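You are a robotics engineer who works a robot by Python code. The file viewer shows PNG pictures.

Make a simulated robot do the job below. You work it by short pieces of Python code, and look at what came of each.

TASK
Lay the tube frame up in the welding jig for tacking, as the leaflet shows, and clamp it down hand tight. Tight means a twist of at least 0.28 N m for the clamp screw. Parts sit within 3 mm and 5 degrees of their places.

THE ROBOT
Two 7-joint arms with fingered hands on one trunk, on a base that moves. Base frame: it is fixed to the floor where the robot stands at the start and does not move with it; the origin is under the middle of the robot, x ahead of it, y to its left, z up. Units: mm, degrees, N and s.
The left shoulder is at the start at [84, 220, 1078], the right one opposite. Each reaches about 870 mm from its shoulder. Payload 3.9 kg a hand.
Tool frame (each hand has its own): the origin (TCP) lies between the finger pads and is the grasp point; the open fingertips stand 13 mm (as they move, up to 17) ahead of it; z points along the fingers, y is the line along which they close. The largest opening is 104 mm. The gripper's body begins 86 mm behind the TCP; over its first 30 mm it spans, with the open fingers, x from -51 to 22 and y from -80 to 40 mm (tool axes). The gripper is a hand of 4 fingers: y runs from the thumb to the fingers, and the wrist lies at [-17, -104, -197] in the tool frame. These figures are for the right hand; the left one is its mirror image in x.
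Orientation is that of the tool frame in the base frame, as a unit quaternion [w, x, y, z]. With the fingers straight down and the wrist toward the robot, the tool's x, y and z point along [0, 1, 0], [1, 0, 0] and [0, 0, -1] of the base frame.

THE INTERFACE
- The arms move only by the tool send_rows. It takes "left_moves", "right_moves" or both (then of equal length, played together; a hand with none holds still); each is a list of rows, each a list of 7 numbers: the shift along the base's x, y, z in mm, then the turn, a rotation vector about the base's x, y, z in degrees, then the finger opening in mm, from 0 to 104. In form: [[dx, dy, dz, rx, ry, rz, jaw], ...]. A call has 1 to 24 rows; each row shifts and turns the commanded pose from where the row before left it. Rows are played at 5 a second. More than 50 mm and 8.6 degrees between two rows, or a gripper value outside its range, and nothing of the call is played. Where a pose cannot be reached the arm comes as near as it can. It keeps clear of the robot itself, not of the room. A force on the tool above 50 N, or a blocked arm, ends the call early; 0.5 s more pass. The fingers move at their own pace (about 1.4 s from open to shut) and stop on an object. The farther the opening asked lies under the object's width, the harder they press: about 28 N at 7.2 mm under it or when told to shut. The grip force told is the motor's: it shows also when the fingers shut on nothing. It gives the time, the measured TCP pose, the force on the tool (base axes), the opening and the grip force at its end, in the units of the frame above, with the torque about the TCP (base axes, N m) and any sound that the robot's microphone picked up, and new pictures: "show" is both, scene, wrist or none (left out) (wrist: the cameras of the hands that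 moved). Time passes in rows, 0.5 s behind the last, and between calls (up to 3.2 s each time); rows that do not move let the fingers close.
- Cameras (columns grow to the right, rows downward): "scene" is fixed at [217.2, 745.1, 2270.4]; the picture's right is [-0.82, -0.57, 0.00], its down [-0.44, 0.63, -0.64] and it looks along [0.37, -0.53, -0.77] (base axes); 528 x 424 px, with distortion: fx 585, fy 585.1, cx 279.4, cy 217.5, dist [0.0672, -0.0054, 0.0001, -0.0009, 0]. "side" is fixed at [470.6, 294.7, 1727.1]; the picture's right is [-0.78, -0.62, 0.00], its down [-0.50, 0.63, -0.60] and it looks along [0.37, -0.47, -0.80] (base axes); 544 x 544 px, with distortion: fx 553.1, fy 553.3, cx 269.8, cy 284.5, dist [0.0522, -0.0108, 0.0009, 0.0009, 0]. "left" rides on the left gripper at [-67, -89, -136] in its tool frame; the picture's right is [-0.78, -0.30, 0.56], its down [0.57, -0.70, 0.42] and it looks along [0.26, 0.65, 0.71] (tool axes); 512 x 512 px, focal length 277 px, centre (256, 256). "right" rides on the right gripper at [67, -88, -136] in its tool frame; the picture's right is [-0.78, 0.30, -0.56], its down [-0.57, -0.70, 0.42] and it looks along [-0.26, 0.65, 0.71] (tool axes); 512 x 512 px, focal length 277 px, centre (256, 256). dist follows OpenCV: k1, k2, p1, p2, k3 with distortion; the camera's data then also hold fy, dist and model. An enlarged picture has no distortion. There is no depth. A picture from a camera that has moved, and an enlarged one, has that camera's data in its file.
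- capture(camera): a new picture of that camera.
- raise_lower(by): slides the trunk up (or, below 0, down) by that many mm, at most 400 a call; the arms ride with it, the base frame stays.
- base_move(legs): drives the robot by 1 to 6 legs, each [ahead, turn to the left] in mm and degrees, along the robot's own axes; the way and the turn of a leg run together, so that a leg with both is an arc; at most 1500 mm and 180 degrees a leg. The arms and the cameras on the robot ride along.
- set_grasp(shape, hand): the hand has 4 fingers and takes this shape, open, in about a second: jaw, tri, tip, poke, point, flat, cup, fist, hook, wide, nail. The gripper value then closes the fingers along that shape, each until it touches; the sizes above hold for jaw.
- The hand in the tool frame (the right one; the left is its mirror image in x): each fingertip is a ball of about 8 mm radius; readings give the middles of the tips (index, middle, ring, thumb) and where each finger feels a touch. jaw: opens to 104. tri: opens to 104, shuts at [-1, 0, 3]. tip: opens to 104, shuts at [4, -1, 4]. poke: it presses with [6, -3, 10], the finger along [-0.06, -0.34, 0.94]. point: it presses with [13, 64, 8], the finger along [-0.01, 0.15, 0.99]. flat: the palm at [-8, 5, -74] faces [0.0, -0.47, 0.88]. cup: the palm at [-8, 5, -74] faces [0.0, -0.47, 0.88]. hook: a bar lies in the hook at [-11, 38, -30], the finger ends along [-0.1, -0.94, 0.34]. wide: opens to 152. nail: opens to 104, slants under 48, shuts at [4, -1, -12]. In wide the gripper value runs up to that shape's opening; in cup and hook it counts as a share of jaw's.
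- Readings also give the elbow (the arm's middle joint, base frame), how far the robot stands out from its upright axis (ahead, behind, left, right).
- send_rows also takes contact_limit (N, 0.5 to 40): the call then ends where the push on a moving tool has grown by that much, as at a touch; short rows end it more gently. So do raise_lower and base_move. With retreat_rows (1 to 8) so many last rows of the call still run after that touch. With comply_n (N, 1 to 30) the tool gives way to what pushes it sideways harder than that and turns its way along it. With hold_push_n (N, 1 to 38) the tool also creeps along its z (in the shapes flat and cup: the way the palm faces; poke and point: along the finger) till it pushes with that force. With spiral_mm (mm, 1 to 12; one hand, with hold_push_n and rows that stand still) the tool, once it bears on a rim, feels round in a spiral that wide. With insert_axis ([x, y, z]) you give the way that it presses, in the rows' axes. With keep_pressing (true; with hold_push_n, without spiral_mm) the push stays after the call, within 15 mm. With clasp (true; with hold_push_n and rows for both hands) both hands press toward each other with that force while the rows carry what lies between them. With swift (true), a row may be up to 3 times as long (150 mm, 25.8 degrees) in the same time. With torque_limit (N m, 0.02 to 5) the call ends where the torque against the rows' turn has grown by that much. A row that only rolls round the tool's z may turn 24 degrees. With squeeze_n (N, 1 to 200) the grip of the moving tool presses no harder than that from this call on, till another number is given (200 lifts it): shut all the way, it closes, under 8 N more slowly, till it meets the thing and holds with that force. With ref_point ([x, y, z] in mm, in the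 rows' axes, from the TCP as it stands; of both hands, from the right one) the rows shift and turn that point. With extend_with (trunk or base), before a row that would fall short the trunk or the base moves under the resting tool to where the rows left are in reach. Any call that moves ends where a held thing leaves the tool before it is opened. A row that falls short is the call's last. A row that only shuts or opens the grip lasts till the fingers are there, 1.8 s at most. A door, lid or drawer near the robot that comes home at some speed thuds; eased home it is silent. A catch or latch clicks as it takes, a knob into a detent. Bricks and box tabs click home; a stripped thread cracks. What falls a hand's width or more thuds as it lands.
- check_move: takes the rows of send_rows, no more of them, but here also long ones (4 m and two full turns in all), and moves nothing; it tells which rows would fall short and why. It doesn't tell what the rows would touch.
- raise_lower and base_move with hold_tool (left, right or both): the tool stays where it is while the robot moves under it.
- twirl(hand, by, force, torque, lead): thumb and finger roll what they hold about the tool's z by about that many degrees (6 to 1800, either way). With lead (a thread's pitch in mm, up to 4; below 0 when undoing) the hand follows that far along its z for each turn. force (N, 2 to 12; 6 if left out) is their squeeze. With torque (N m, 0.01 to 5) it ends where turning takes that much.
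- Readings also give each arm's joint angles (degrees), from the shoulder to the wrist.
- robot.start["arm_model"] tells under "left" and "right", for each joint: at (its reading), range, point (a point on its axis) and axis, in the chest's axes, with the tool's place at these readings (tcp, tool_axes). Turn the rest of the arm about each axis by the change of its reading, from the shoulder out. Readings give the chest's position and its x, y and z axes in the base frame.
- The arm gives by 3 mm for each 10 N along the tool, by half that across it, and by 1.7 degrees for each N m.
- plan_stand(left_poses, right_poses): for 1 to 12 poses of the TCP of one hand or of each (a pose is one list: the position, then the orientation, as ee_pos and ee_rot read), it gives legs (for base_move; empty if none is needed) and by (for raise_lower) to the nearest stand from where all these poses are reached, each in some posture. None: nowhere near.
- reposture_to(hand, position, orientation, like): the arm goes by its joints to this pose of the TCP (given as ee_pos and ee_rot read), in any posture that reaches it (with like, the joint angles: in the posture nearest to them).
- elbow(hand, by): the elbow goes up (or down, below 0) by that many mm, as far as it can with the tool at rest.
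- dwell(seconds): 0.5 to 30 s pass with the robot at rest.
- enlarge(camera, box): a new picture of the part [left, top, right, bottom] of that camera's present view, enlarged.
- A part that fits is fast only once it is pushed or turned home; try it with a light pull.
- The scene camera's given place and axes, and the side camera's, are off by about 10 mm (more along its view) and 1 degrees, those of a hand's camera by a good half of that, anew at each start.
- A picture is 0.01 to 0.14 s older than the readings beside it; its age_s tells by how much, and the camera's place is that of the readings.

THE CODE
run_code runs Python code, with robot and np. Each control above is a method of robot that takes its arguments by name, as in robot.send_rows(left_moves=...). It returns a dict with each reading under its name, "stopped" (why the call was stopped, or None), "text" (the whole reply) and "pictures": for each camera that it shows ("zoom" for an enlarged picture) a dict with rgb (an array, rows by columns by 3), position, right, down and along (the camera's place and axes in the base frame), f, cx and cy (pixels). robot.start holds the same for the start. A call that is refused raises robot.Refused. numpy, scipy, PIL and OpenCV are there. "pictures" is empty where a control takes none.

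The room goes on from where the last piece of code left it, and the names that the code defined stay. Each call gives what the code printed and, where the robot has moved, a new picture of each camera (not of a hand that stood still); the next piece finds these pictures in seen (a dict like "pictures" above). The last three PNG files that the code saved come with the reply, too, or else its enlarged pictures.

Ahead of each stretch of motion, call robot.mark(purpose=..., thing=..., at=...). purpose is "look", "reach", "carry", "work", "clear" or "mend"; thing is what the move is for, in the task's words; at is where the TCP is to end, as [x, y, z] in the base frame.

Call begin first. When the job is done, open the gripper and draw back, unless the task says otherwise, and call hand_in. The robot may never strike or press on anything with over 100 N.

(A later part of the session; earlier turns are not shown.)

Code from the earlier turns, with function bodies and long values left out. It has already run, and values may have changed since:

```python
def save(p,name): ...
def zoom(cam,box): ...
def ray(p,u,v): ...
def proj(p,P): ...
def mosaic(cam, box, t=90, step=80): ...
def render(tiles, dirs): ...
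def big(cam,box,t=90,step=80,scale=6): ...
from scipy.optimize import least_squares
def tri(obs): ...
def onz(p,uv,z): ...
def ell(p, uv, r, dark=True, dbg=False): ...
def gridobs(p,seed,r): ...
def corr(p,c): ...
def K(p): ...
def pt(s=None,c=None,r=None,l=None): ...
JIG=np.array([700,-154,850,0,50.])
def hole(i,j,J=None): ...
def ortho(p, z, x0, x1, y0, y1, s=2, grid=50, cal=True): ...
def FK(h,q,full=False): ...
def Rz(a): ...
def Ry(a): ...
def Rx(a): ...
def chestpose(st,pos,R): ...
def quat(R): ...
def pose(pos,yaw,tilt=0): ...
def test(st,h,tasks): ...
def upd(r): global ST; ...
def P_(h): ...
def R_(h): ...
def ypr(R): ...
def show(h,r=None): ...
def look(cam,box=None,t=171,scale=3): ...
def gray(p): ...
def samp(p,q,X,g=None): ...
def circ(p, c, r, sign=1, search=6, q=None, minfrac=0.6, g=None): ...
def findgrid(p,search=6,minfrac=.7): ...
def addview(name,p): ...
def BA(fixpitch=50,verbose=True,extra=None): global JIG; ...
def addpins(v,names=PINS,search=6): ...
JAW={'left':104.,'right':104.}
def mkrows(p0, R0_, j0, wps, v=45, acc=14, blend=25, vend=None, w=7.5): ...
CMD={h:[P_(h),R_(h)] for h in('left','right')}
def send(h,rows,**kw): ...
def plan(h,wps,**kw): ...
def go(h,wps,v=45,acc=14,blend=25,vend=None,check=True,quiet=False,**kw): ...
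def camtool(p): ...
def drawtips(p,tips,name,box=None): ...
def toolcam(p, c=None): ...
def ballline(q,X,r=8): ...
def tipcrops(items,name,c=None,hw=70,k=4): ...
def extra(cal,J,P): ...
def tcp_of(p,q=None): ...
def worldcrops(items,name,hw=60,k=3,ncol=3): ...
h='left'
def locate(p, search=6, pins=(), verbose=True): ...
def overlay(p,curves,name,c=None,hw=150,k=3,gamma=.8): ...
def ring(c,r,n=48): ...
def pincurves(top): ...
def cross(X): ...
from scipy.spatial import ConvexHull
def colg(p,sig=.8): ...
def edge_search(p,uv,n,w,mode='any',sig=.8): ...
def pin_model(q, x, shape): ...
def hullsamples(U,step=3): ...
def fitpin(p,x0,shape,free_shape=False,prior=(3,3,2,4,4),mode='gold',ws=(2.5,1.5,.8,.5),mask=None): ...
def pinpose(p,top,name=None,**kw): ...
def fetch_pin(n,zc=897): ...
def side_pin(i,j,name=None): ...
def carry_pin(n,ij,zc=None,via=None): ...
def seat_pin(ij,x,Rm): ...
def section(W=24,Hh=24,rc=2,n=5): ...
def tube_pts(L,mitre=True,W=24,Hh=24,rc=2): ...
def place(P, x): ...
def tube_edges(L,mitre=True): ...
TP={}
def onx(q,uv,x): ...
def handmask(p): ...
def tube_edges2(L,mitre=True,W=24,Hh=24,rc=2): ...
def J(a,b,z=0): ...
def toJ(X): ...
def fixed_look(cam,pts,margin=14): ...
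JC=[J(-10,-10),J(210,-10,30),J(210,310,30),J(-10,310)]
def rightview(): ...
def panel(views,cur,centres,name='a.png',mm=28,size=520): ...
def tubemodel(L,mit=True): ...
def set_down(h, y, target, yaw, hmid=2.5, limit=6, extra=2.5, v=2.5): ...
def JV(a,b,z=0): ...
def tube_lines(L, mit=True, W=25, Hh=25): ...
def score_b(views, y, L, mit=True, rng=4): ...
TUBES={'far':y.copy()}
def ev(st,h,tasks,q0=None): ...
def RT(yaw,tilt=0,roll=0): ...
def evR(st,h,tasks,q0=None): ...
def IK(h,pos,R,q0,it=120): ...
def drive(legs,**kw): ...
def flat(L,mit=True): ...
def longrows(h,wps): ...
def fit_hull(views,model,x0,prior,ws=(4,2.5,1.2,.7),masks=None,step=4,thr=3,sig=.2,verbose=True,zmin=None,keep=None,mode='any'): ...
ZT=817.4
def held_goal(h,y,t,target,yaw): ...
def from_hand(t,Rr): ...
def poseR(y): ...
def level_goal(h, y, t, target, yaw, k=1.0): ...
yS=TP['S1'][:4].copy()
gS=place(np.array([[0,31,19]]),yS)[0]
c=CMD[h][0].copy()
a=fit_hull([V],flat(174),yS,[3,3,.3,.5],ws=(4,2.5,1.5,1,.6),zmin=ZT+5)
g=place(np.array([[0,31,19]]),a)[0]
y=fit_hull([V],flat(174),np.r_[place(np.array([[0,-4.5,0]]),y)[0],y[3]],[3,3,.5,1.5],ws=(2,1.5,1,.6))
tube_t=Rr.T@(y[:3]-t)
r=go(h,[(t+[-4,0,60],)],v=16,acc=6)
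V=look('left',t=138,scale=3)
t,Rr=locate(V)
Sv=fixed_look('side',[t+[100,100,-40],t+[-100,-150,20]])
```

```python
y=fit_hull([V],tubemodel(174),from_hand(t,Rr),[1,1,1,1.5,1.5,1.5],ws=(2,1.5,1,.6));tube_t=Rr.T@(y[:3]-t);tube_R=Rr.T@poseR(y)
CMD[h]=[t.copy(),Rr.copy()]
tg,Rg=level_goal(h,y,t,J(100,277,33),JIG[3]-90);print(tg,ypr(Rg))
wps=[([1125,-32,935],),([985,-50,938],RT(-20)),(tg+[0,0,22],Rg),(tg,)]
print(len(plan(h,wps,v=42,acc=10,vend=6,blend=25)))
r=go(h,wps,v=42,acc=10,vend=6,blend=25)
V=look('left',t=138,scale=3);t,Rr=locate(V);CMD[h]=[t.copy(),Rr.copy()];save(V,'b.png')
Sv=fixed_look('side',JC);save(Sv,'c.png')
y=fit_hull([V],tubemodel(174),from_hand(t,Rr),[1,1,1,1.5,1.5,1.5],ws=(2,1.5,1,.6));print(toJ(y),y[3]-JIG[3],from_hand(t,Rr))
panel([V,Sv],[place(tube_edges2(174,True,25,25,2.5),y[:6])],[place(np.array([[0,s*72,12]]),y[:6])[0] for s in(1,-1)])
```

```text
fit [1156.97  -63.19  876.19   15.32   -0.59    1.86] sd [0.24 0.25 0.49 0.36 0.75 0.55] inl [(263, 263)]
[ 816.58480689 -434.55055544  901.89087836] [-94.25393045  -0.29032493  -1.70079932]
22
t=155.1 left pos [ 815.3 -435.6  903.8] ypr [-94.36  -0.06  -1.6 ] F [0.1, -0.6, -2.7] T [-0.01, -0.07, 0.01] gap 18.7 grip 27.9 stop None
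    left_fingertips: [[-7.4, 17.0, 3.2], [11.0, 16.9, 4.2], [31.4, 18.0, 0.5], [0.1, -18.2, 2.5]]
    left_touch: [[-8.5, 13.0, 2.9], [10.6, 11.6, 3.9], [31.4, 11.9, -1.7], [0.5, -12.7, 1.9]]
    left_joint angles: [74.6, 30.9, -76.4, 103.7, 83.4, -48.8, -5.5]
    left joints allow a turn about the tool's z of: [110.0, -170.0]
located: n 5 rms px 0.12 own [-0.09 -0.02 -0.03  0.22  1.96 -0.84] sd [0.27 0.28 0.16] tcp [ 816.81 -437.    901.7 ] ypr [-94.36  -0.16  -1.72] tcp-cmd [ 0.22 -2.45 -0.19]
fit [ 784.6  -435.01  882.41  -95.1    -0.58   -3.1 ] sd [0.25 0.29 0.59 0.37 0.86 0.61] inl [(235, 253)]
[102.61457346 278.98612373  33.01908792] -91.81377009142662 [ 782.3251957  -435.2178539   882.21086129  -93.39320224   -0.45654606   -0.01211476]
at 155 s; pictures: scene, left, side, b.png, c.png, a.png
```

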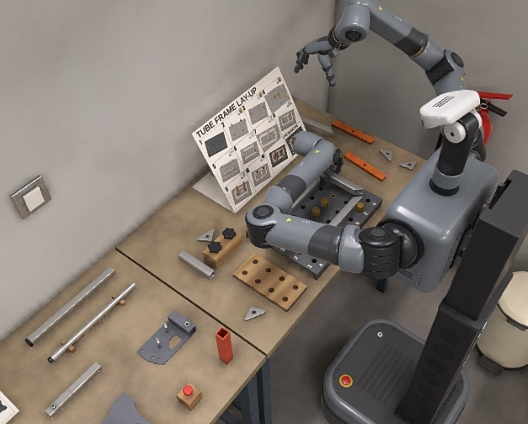

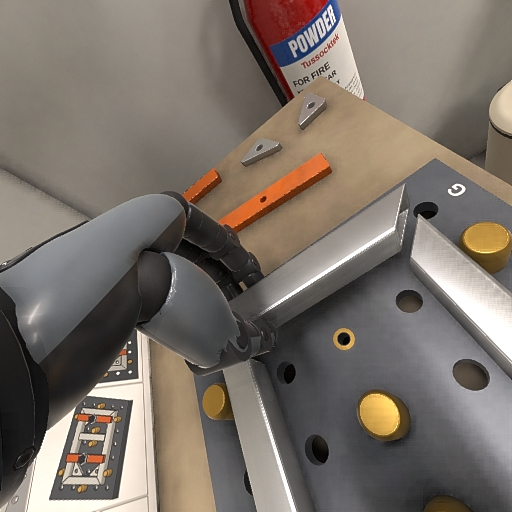

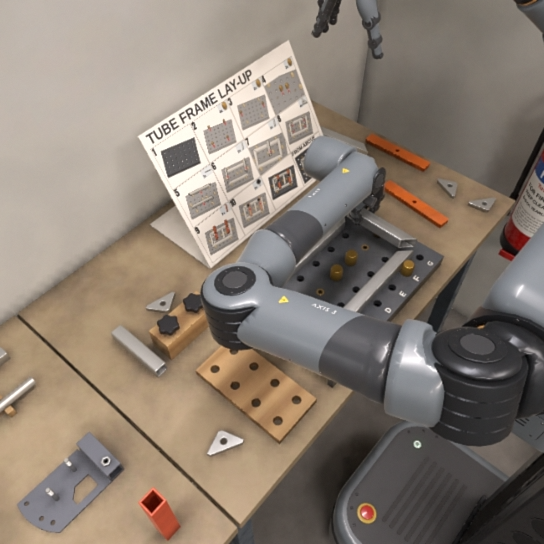

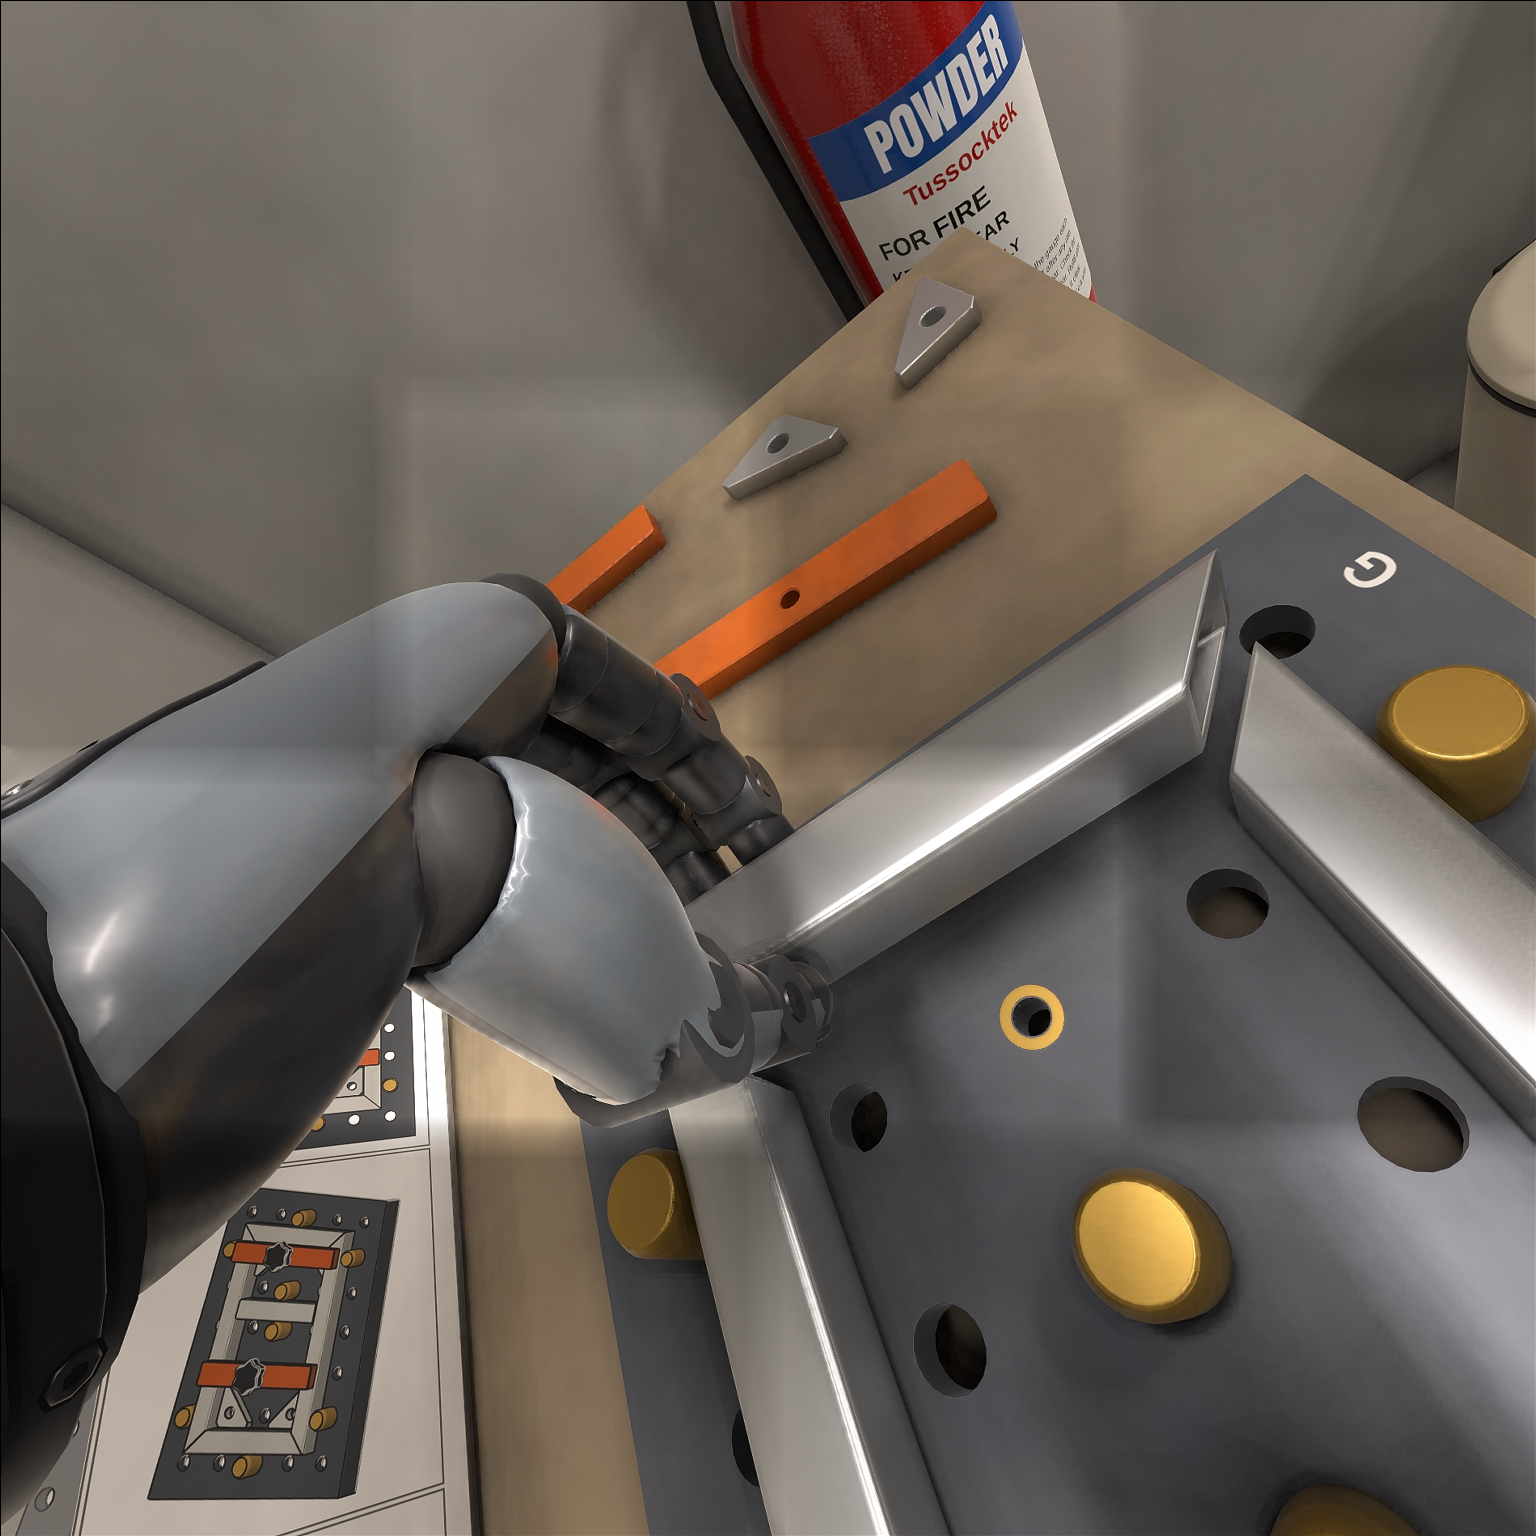

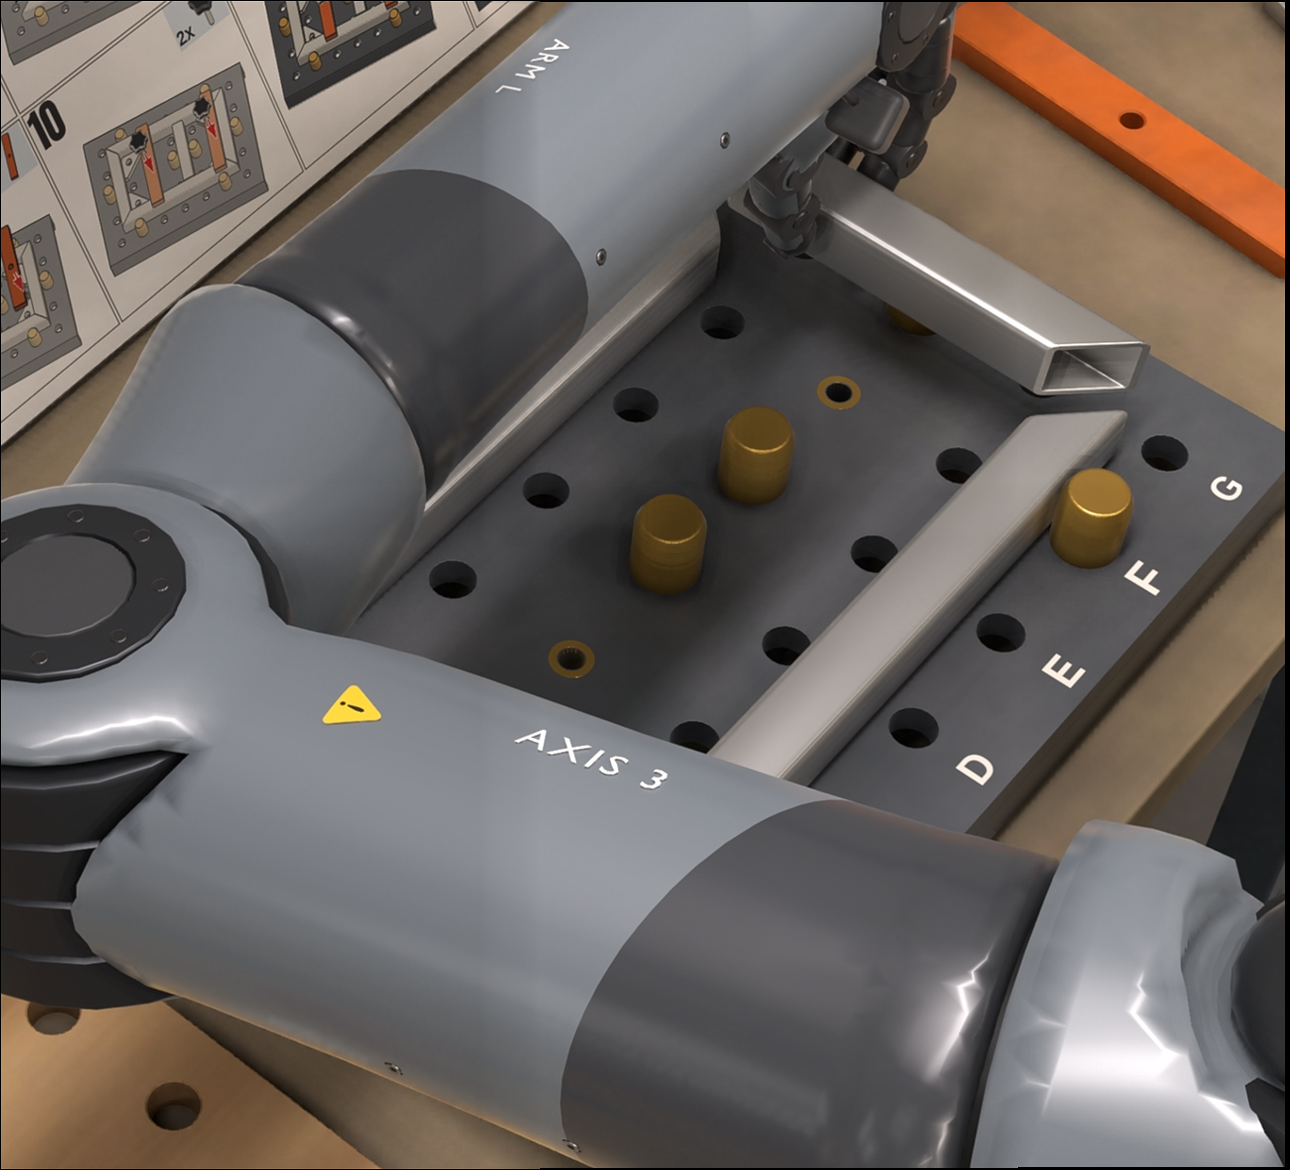

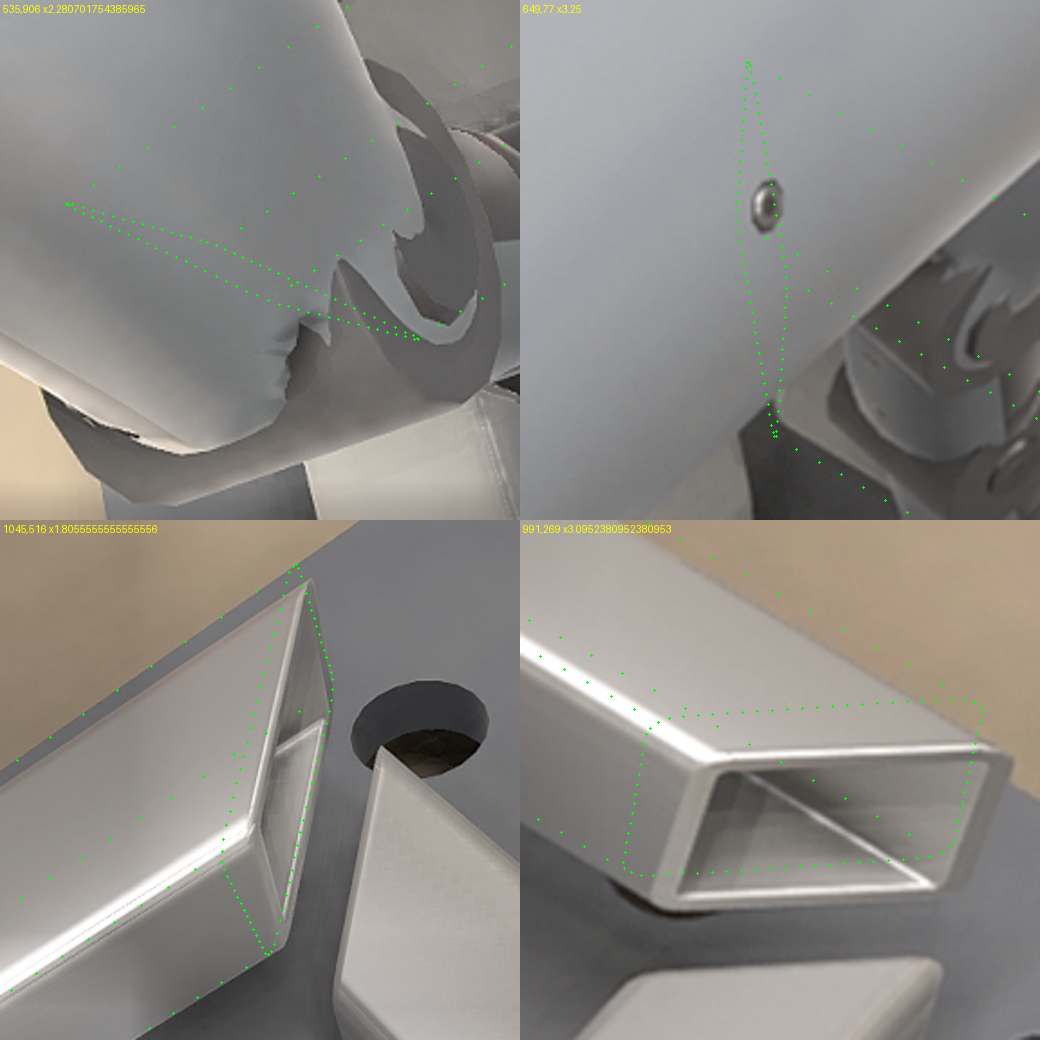

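```python
Cv=fixed_look('scene',JC)
x0=from_hand(t,Rr)+[-1,0,-.7,0,0,1.2]
y=fit_hull([V,Sv],tubemodel(174),x0,[1.5,1.5,1.5,1.5,1.5,2],ws=(1.2,1.2,1,.8,.6),masks=[handmask(V),lambda uv:(uv[:,0]>840)&((uv[:,0]>900)|(uv[:,1]>240))]);print(toJ(y),y[3]-JIG[3])
panel([V,Sv,Cv],[place(tube_edges2(174,True,25,25,2.5),y[:6])],[place(np.array([[0,s,12]]),y[:6])[0] for s in(5,-72)])
```

```text
fit [ 783.06 -435.32  882.24  -92.71   -2.63    2.27] sd [0.14 0.2  0.36 0.19 0.46 0.33] inl [(266, 268), (119, 163)]
[101.09511237 279.38096938  32.85069951] -89.4211649218596
at 155 s; pictures: a.png
```

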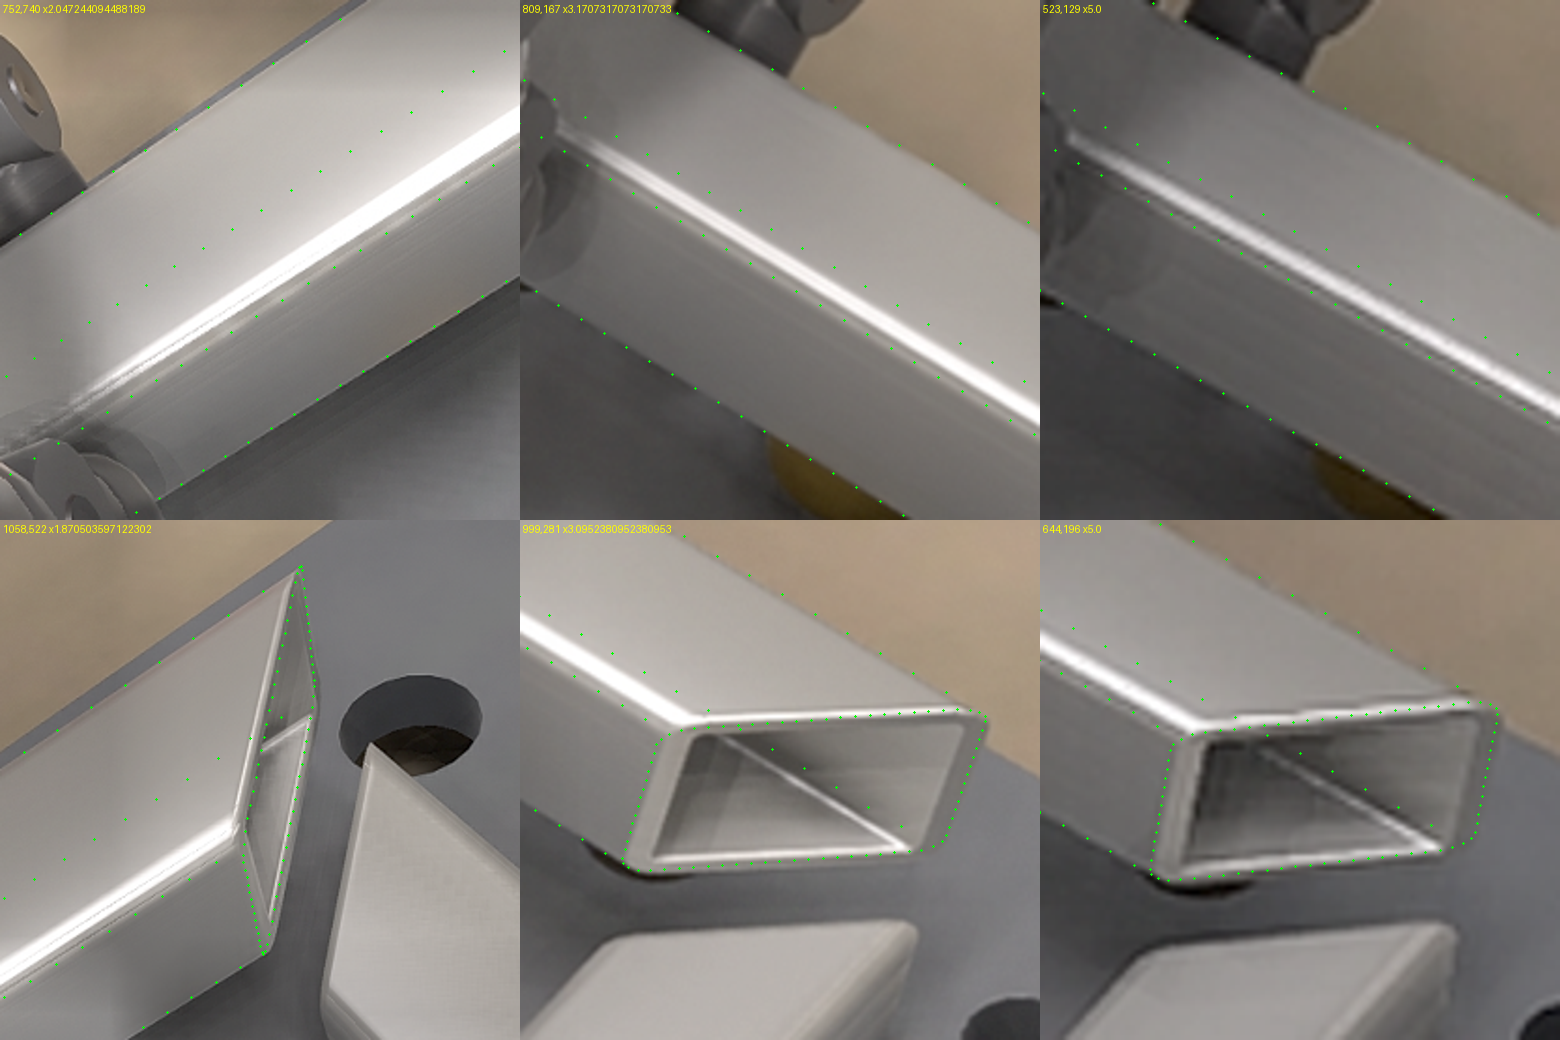

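```python
def fit_tube(views,L,mit,x0,prior,ws=(1.5,1.2,1,.7),masks=None,zmin=None,keep=None,sig=.2,verbose=True,inner=True):
    x0=np.array(x0,float);x=x0.copy();prior=np.array(prior,float);qs=[K(p) for p in views];P0=tube_pts(L,mit,25,25,2.5)
    if masks is None: masks=[handmask(p) if 'tcp' in p else None for p in views]
    for w in ws:
        D=[];R=poseR(x)
        for i,(p,q) in enumerate(zip(views,qs)):
            U=proj(q,place(P0,x));vi=ConvexHull(U).vertices;v=U[vi];e=np.roll(v,-1,0)-v;l=np.linalg.norm(e,axis=1);S=np.r_[0,np.cumsum(l)]
            s=np.arange(0,S[-1],4);k=np.searchsorted(S,s,'right')-1;fr=((s-S[k])/l[k])[:,None]
            Xl=P0[vi[k]]*(1-fr)+P0[np.roll(vi,-1)[k]]*fr;t_=e[k]/l[k,None];n=np.c_[t_[:,1],-t_[:,0]]
            wt=np.where(l[k]>.6*l.max(),.6,1.)
            if inner:
                for A,B,n1,n2 in tube_lines(L,mit):
                    vd=q['position']-place(((A+B)/2)[None],x)[0]
                    if (R@n1)@vd>0 and (R@n2)@vd>0:
                        ab=proj(q,place(np.array([A,B]),x));d=ab[1]-ab[0];m=max(3,int(np.linalg.norm(d)/4));d/=np.linalg.norm(d)
                        Xl=np.r_[Xl,np.linspace(A,B,m)];n=np.r_[n,np.tile([d[1],-d[0]],(m,1))];wt=np.r_[wt,np.full(m,.8)]
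            X=place(Xl,x);uv=proj(q,X);pxmm=q['f']/((X-q['position'])@q['along'])
            Hh,Ww=p['rgb'].shape[:2];ok=(uv[:,0]>8)&(uv[:,1]>8)&(uv[:,0]<Ww-8)&(uv[:,1]<Hh-8)
            if masks[i] is not None: ok&=masks[i](uv)
            if zmin is not None: ok&=X[:,2]>zmin
            if keep is not None: ok&=keep(X)
            if ok.sum()<5: continue
            ii=np.where(ok)[0];o,m=edge_search(p,uv[ii],n[ii],max(2.5,w*np.median(pxmm[ii])));o=o[m>2.5];ii=ii[m>2.5]
            D.append((q,uv[ii]+n[ii]*o[:,None],n[ii],pxmm[ii],Xl[ii],wt[ii]))
        g=lambda y:[((proj(q,place(Xl,y))-E)*N).sum(1)/s/sig for q,E,N,s,Xl,wt in D]
        WT=np.concatenate([d[5] for d in D]);sc=max(1.2,w*1.5)
        def f(d):
            a=np.concatenate(g(x0+d));return np.r_[np.sign(a)*sc*np.sqrt(np.log1p((a/sc)**2))*.5*WT,d/prior]
        s=least_squares(f,x-x0+1e-3);x=x0+s.x
    sd=np.sqrt(np.diag(np.linalg.inv(s.jac.T@s.jac)))
    if verbose: print('tube J',toJ(x).round(2),'yaw',round(x[3]-JIG[3],2),'roll,pitch',x[4:].round(2),'sd',sd.round(2),'inl',[(int((np.abs(a)<2).sum()),len(a)) for a in g(x)],'cost',round(s.cost,1))
    return x
mk=[handmask(V),lambda uv:(uv[:,0]>840)&((uv[:,0]>900)|(uv[:,1]>240))]
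for x0 in(y,y+[.5,0,-.5,0,2,-1],from_hand(t,Rr)+[0,0,-.5,0,0,1]):
    y2=fit_tube([V,Sv],174,True,x0,[1.5,1.5,1.5,1.5,2,2],masks=mk)
y=y2
panel([V,Sv,Cv],[place(tube_edges2(174,True,25,25,2.5),y[:6])],[place(np.array([[0,s,12]]),y[:6])[0] for s in(5,-72)])
```

```text
tube J [101.01 279.54  32.28] yaw -89.3 roll,pitch [-1.68  2.28] sd [0.09 0.22 0.32 0.14 0.4  0.25] inl [(297, 306), (146, 192)] cost 21.7
tube J [101.04 279.58  32.13] yaw -89.32 roll,pitch [-1.37  2.27] sd [0.09 0.22 0.31 0.15 0.39 0.24] inl [(295, 306), (145, 193)] cost 22.3
tube J [101.02 279.59  32.1 ] yaw -89.32 roll,pitch [-1.33  2.26] sd [0.08 0.22 0.31 0.15 0.39 0.24] inl [(297, 308), (146, 191)] cost 21.8
at 155 s; pictures: a.png
```

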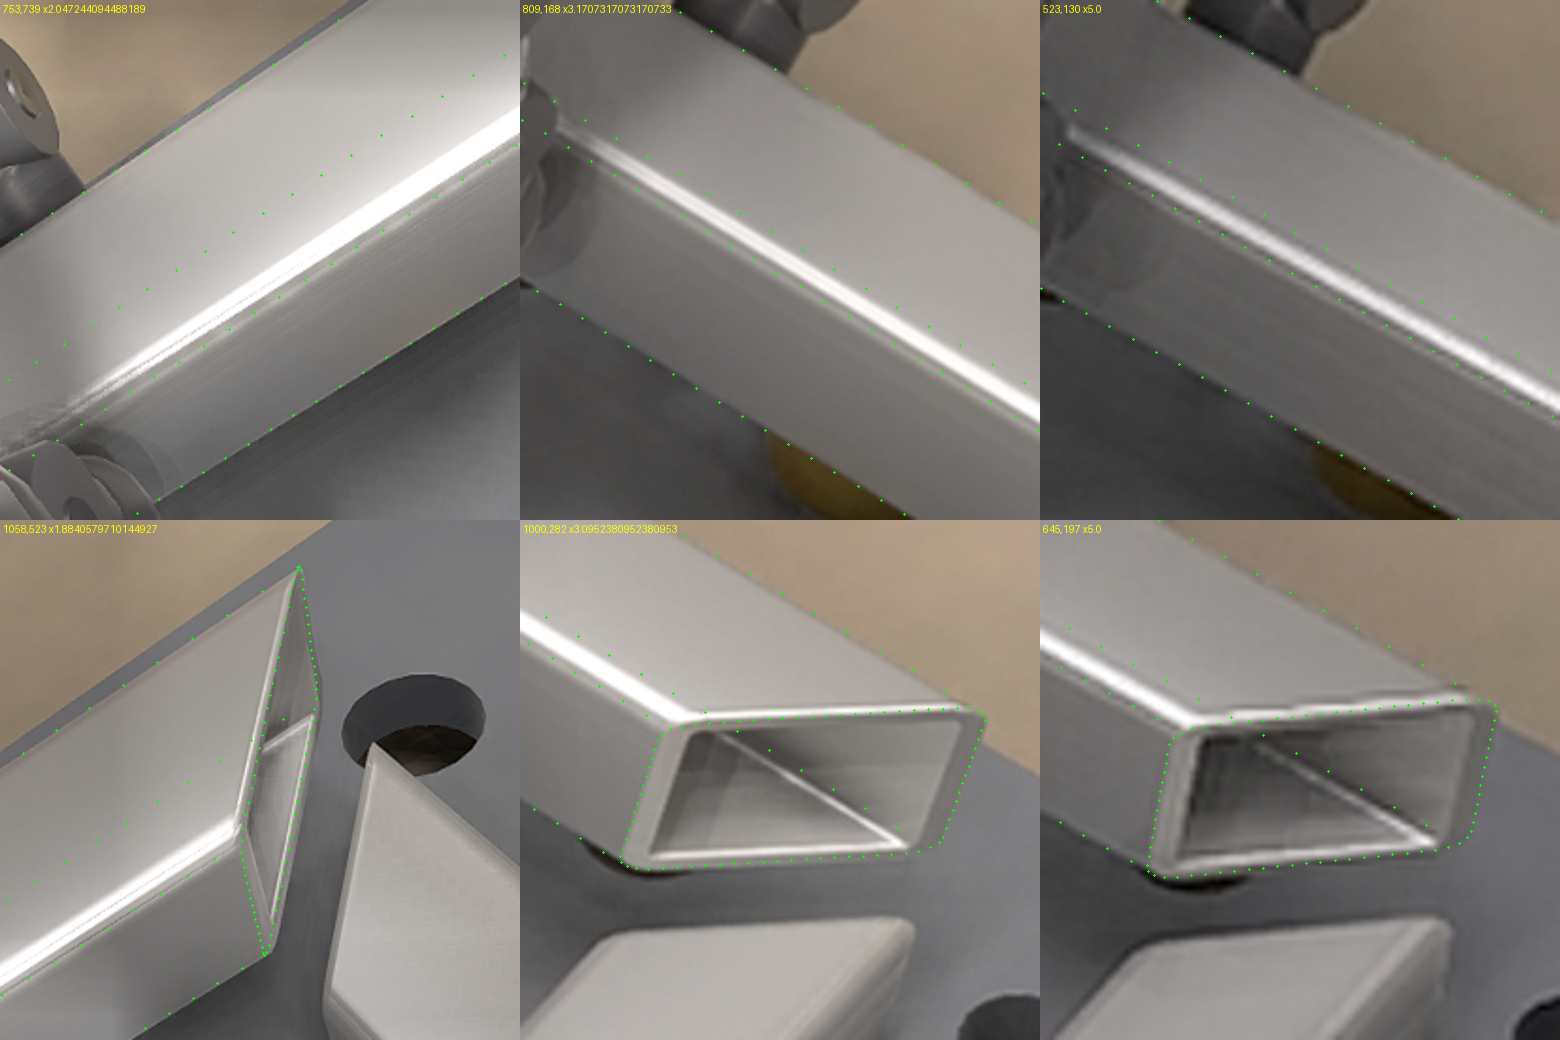

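```python
def lower_between(h,y,t,ab_in,ab_end,yaw,zin=26.5,limit=6,kp=1.15):
    e1,Rg=level_goal(h,y,t,J(*ab_in,0),yaw,kp);e2,_=level_goal(h,y,t,J(*ab_end,0),yaw,kp)
    wps=[(e1+[0,0,zin+2],Rg),(e1+[0,0,zin-3],),(e2+[0,0,zin-9],),(e2-[0,0,2.5],)]
    return go(h,wps,v=4,acc=4,blend=1.5,contact_limit=limit)
r=lower_between(h,y,t,(100.2,276.3),(100.2,275.0),JIG[3]-90)
tube_t=Rr.T@(y[:3]-t);tube_R=Rr.T@poseR(y)
V=look('left',t=138,scale=3);t,Rr=locate(V);Sv=fixed_look('side',JC);save(V,'b.png');save(Sv,'c.png');x0=from_hand(t,Rr);print(toJ(x0),x0[3:])
```

```text
t=157.4 left pos [ 816.5 -433.   869.2] ypr [-95.27  -0.2   -4.35] F [0.2, 1.7, 4.1] T [-0.03, -0.03, -0.03] gap 18.7 grip 27.9 stop None
    left_fingertips: [[-7.4, 17.0, 3.2], [11.7, 16.4, 2.8], [31.0, 17.5, 0.0], [0.1, -18.2, 2.5]]
    left_touch: [[-8.2, 12.6, 2.8], [10.6, 12.2, 3.4], [31.3, 12.0, -0.3], [0.1, -13.2, 3.1]]
    left_joint angles: [73.0, 29.4, -78.1, 99.5, 87.4, -47.2, -10.9]
    left joints allow a turn about the tool's z of: [90.0, -180.0]
located: n 4 rms px 0.07 own [ 0.02  0.01  0.   -0.63  1.03 -1.52] sd [0.23 0.2  0.13] tcp [ 817.59 -433.76  867.95] ypr [-95.28  -0.34  -4.26] tcp-cmd [ 0.48 -0.9   2.4 ]
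[100.75484835 275.78744406  -0.13415119] [-93.48341985  -1.43024384  -0.28165901]
at 157 s; pictures: scene, left, side, b.png, c.png
```

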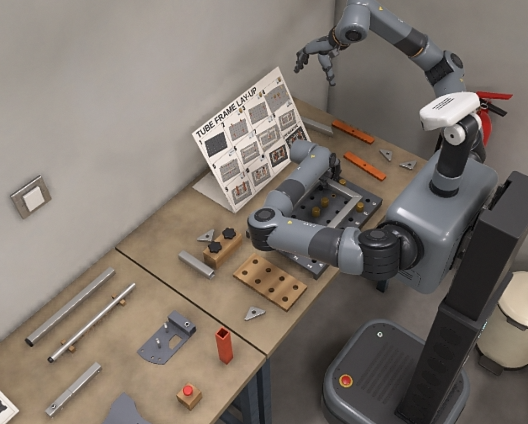

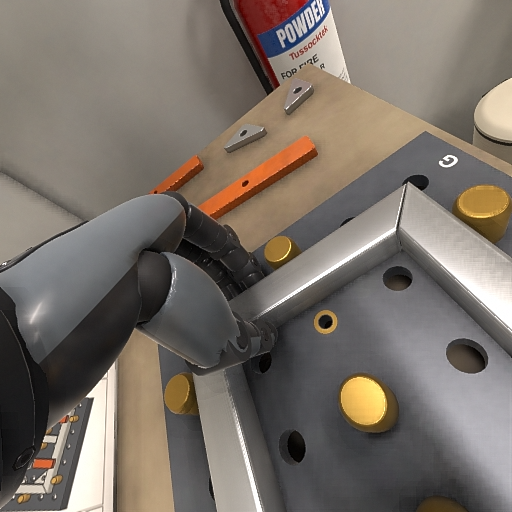

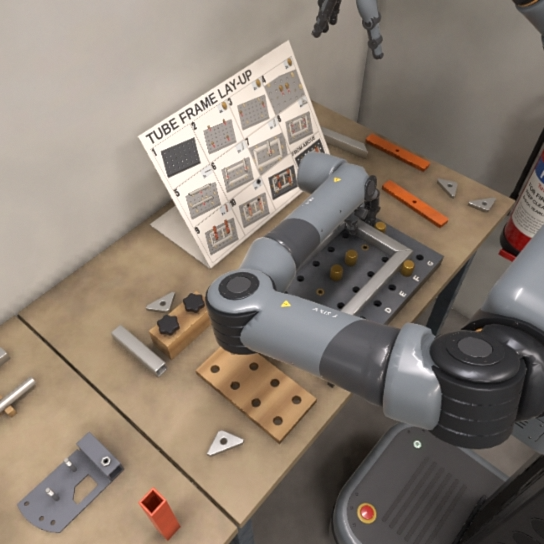

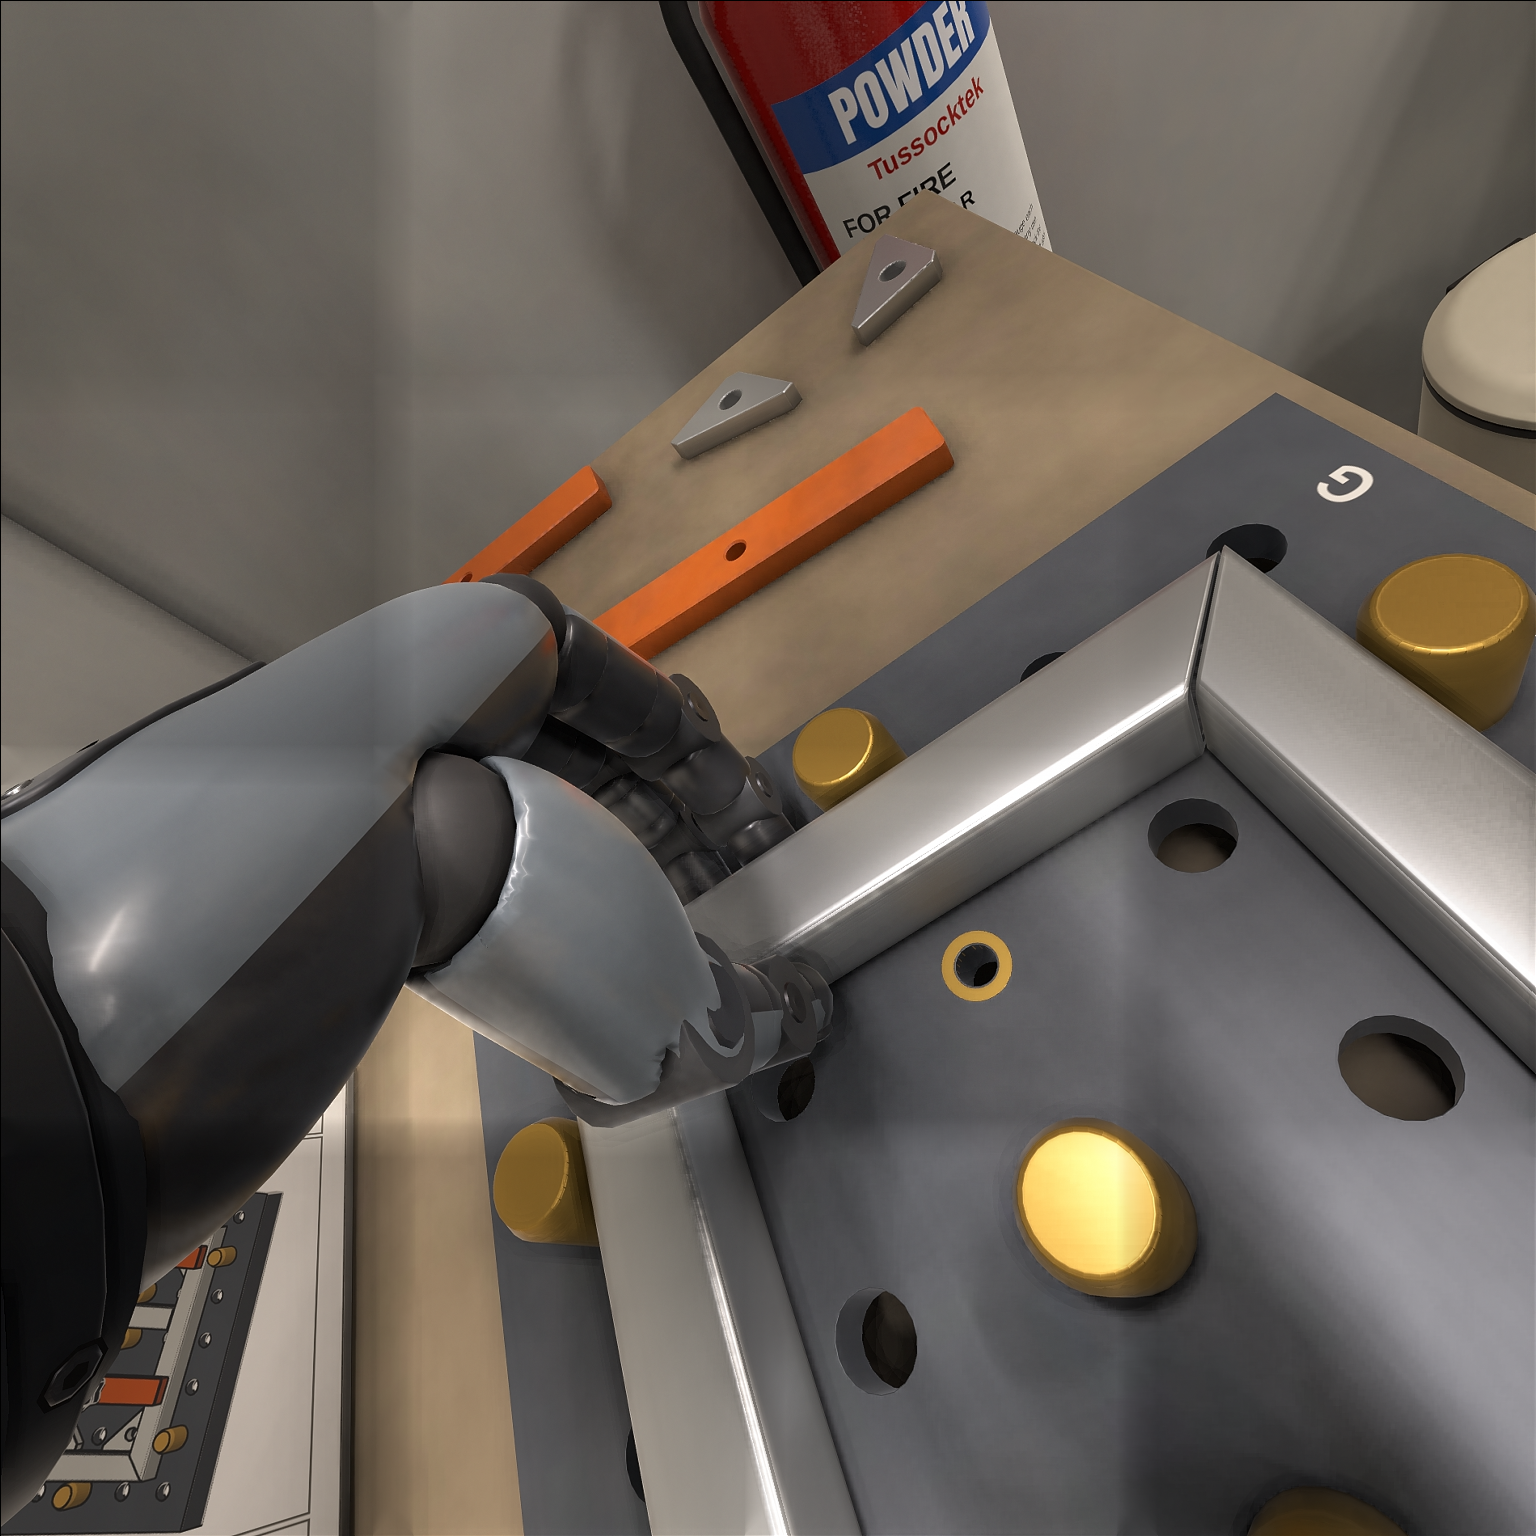

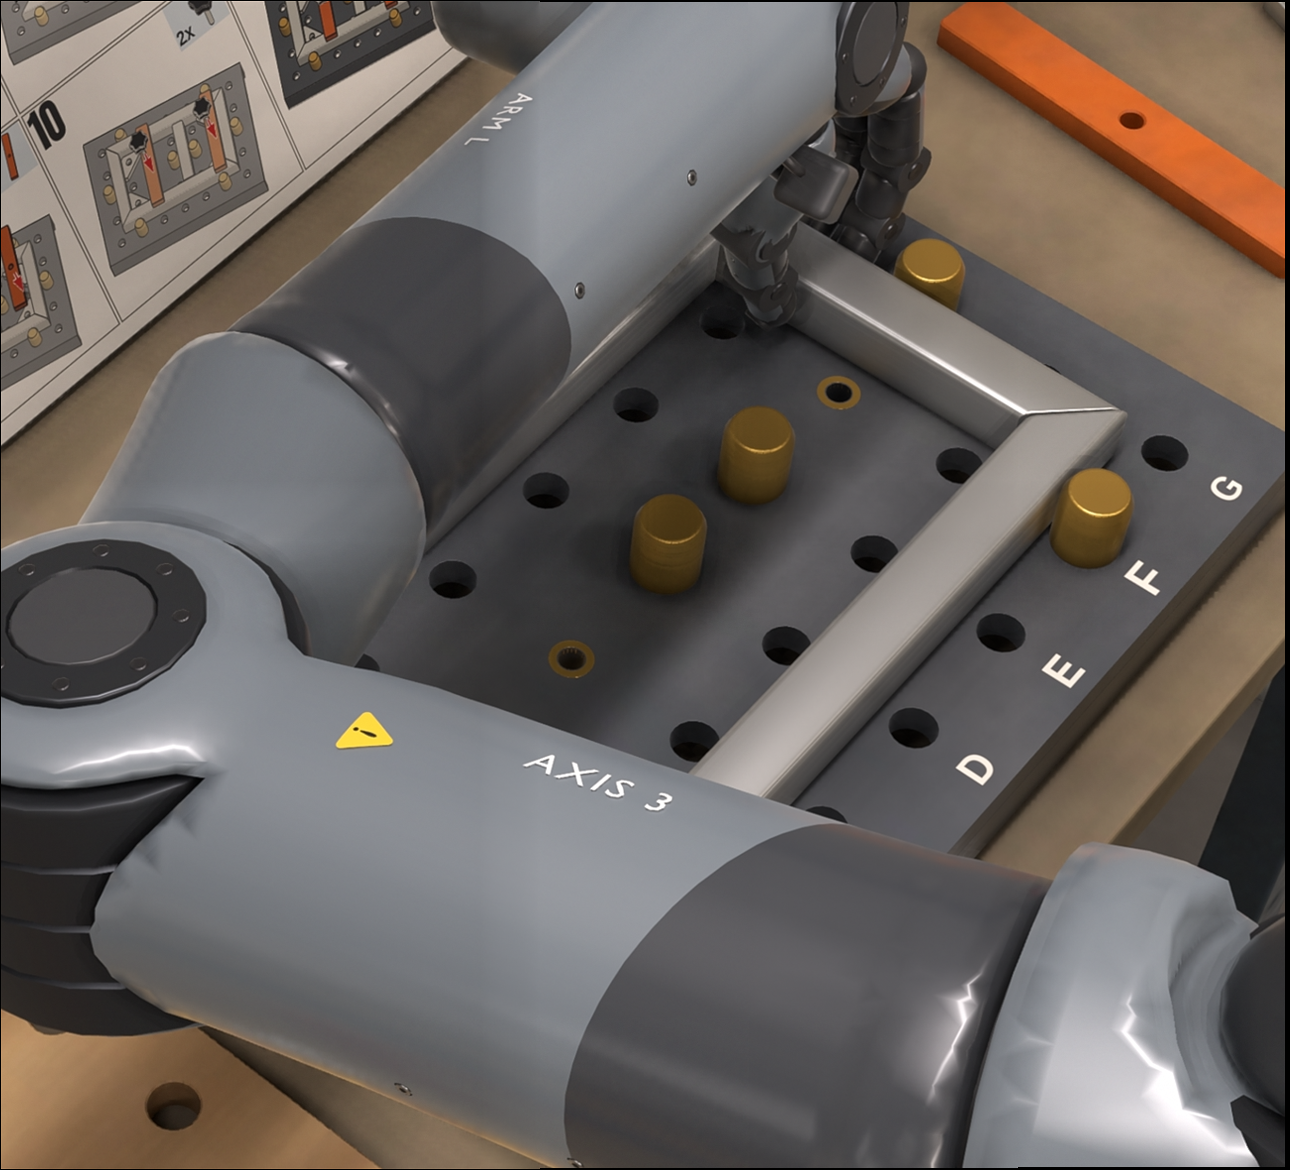

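```python
robot.mark(purpose='clear',thing='short tube at G3, let go',at=[817,-434,925])
r=send(h,[[0,0,1.5,0,0,0,36]])
robot.mark(purpose='reach',thing='cross tube (wait above it)',at=[940,40,935])
CMD[h]=[t.copy(),Rr.copy()];c=t.copy()
r=go(h,[([c[0],c[1],925],),([935,-45,945],RT(-105),40)],v=45,acc=12,blend=22)
Sv=fixed_look('side',JC);save(Sv,'c.png')
for n,L in(('far',274),('near',274)):
    TUBES[n]=fit_tube([Sv],L,True,TUBES[n],[1,1,.1,1,.1,.1],zmin=JIG[2]+5)
TUBES['G']=fit_tube([Sv],174,True,np.r_[J(100.7,275.3),JIG[3]-90,0,0],[1,1,.1,1,.1,.1],zmin=JIG[2]+5)
b=dict(zoom('scene',[370,160,500,300]),cam='scene');save(b,'a.png')
```

```text
t=161.5 left pos [932.1 -43.9 945.9] ypr [-104.7     0.11   -0.01] F [0.7, 0.0, -0.5] T [0.01, -0.02, 0.03] gap 39.5 grip 0.2 stop None
    left_fingertips: [[-9.4, 26.6, 4.3], [10.8, 27.4, 3.9], [32.6, 28.7, 0.3], [0.2, -28.6, 2.7]]
    left_joint angles: [59.1, 72.5, -54.9, 94.0, 122.7, -77.2, -71.7]
    left joints allow a turn about the tool's z of: [120.0, -210.0]
tube J [175.32 150.37  -0.21] yaw -0.06 roll,pitch [ 0.22 -0.05] sd [0.07 0.13 0.1  0.04 0.1  0.06] inl [(236, 236)] cost 1.6
tube J [ 24.26 150.7    0.2 ] yaw 179.99 roll,pitch [0.06 0.25] sd [0.07 0.18 0.1  0.06 0.1  0.07] inl [(200, 208)] cost 8.0
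tube J [100.9  274.75   0.  ] yaw -90.28 roll,pitch [-0.02  0.04] sd [0.13 0.12 0.1  0.11 0.1  0.09] inl [(173, 176)] cost 4.5
at 161 s; pictures: scene, left, side, c.png, a.png
```

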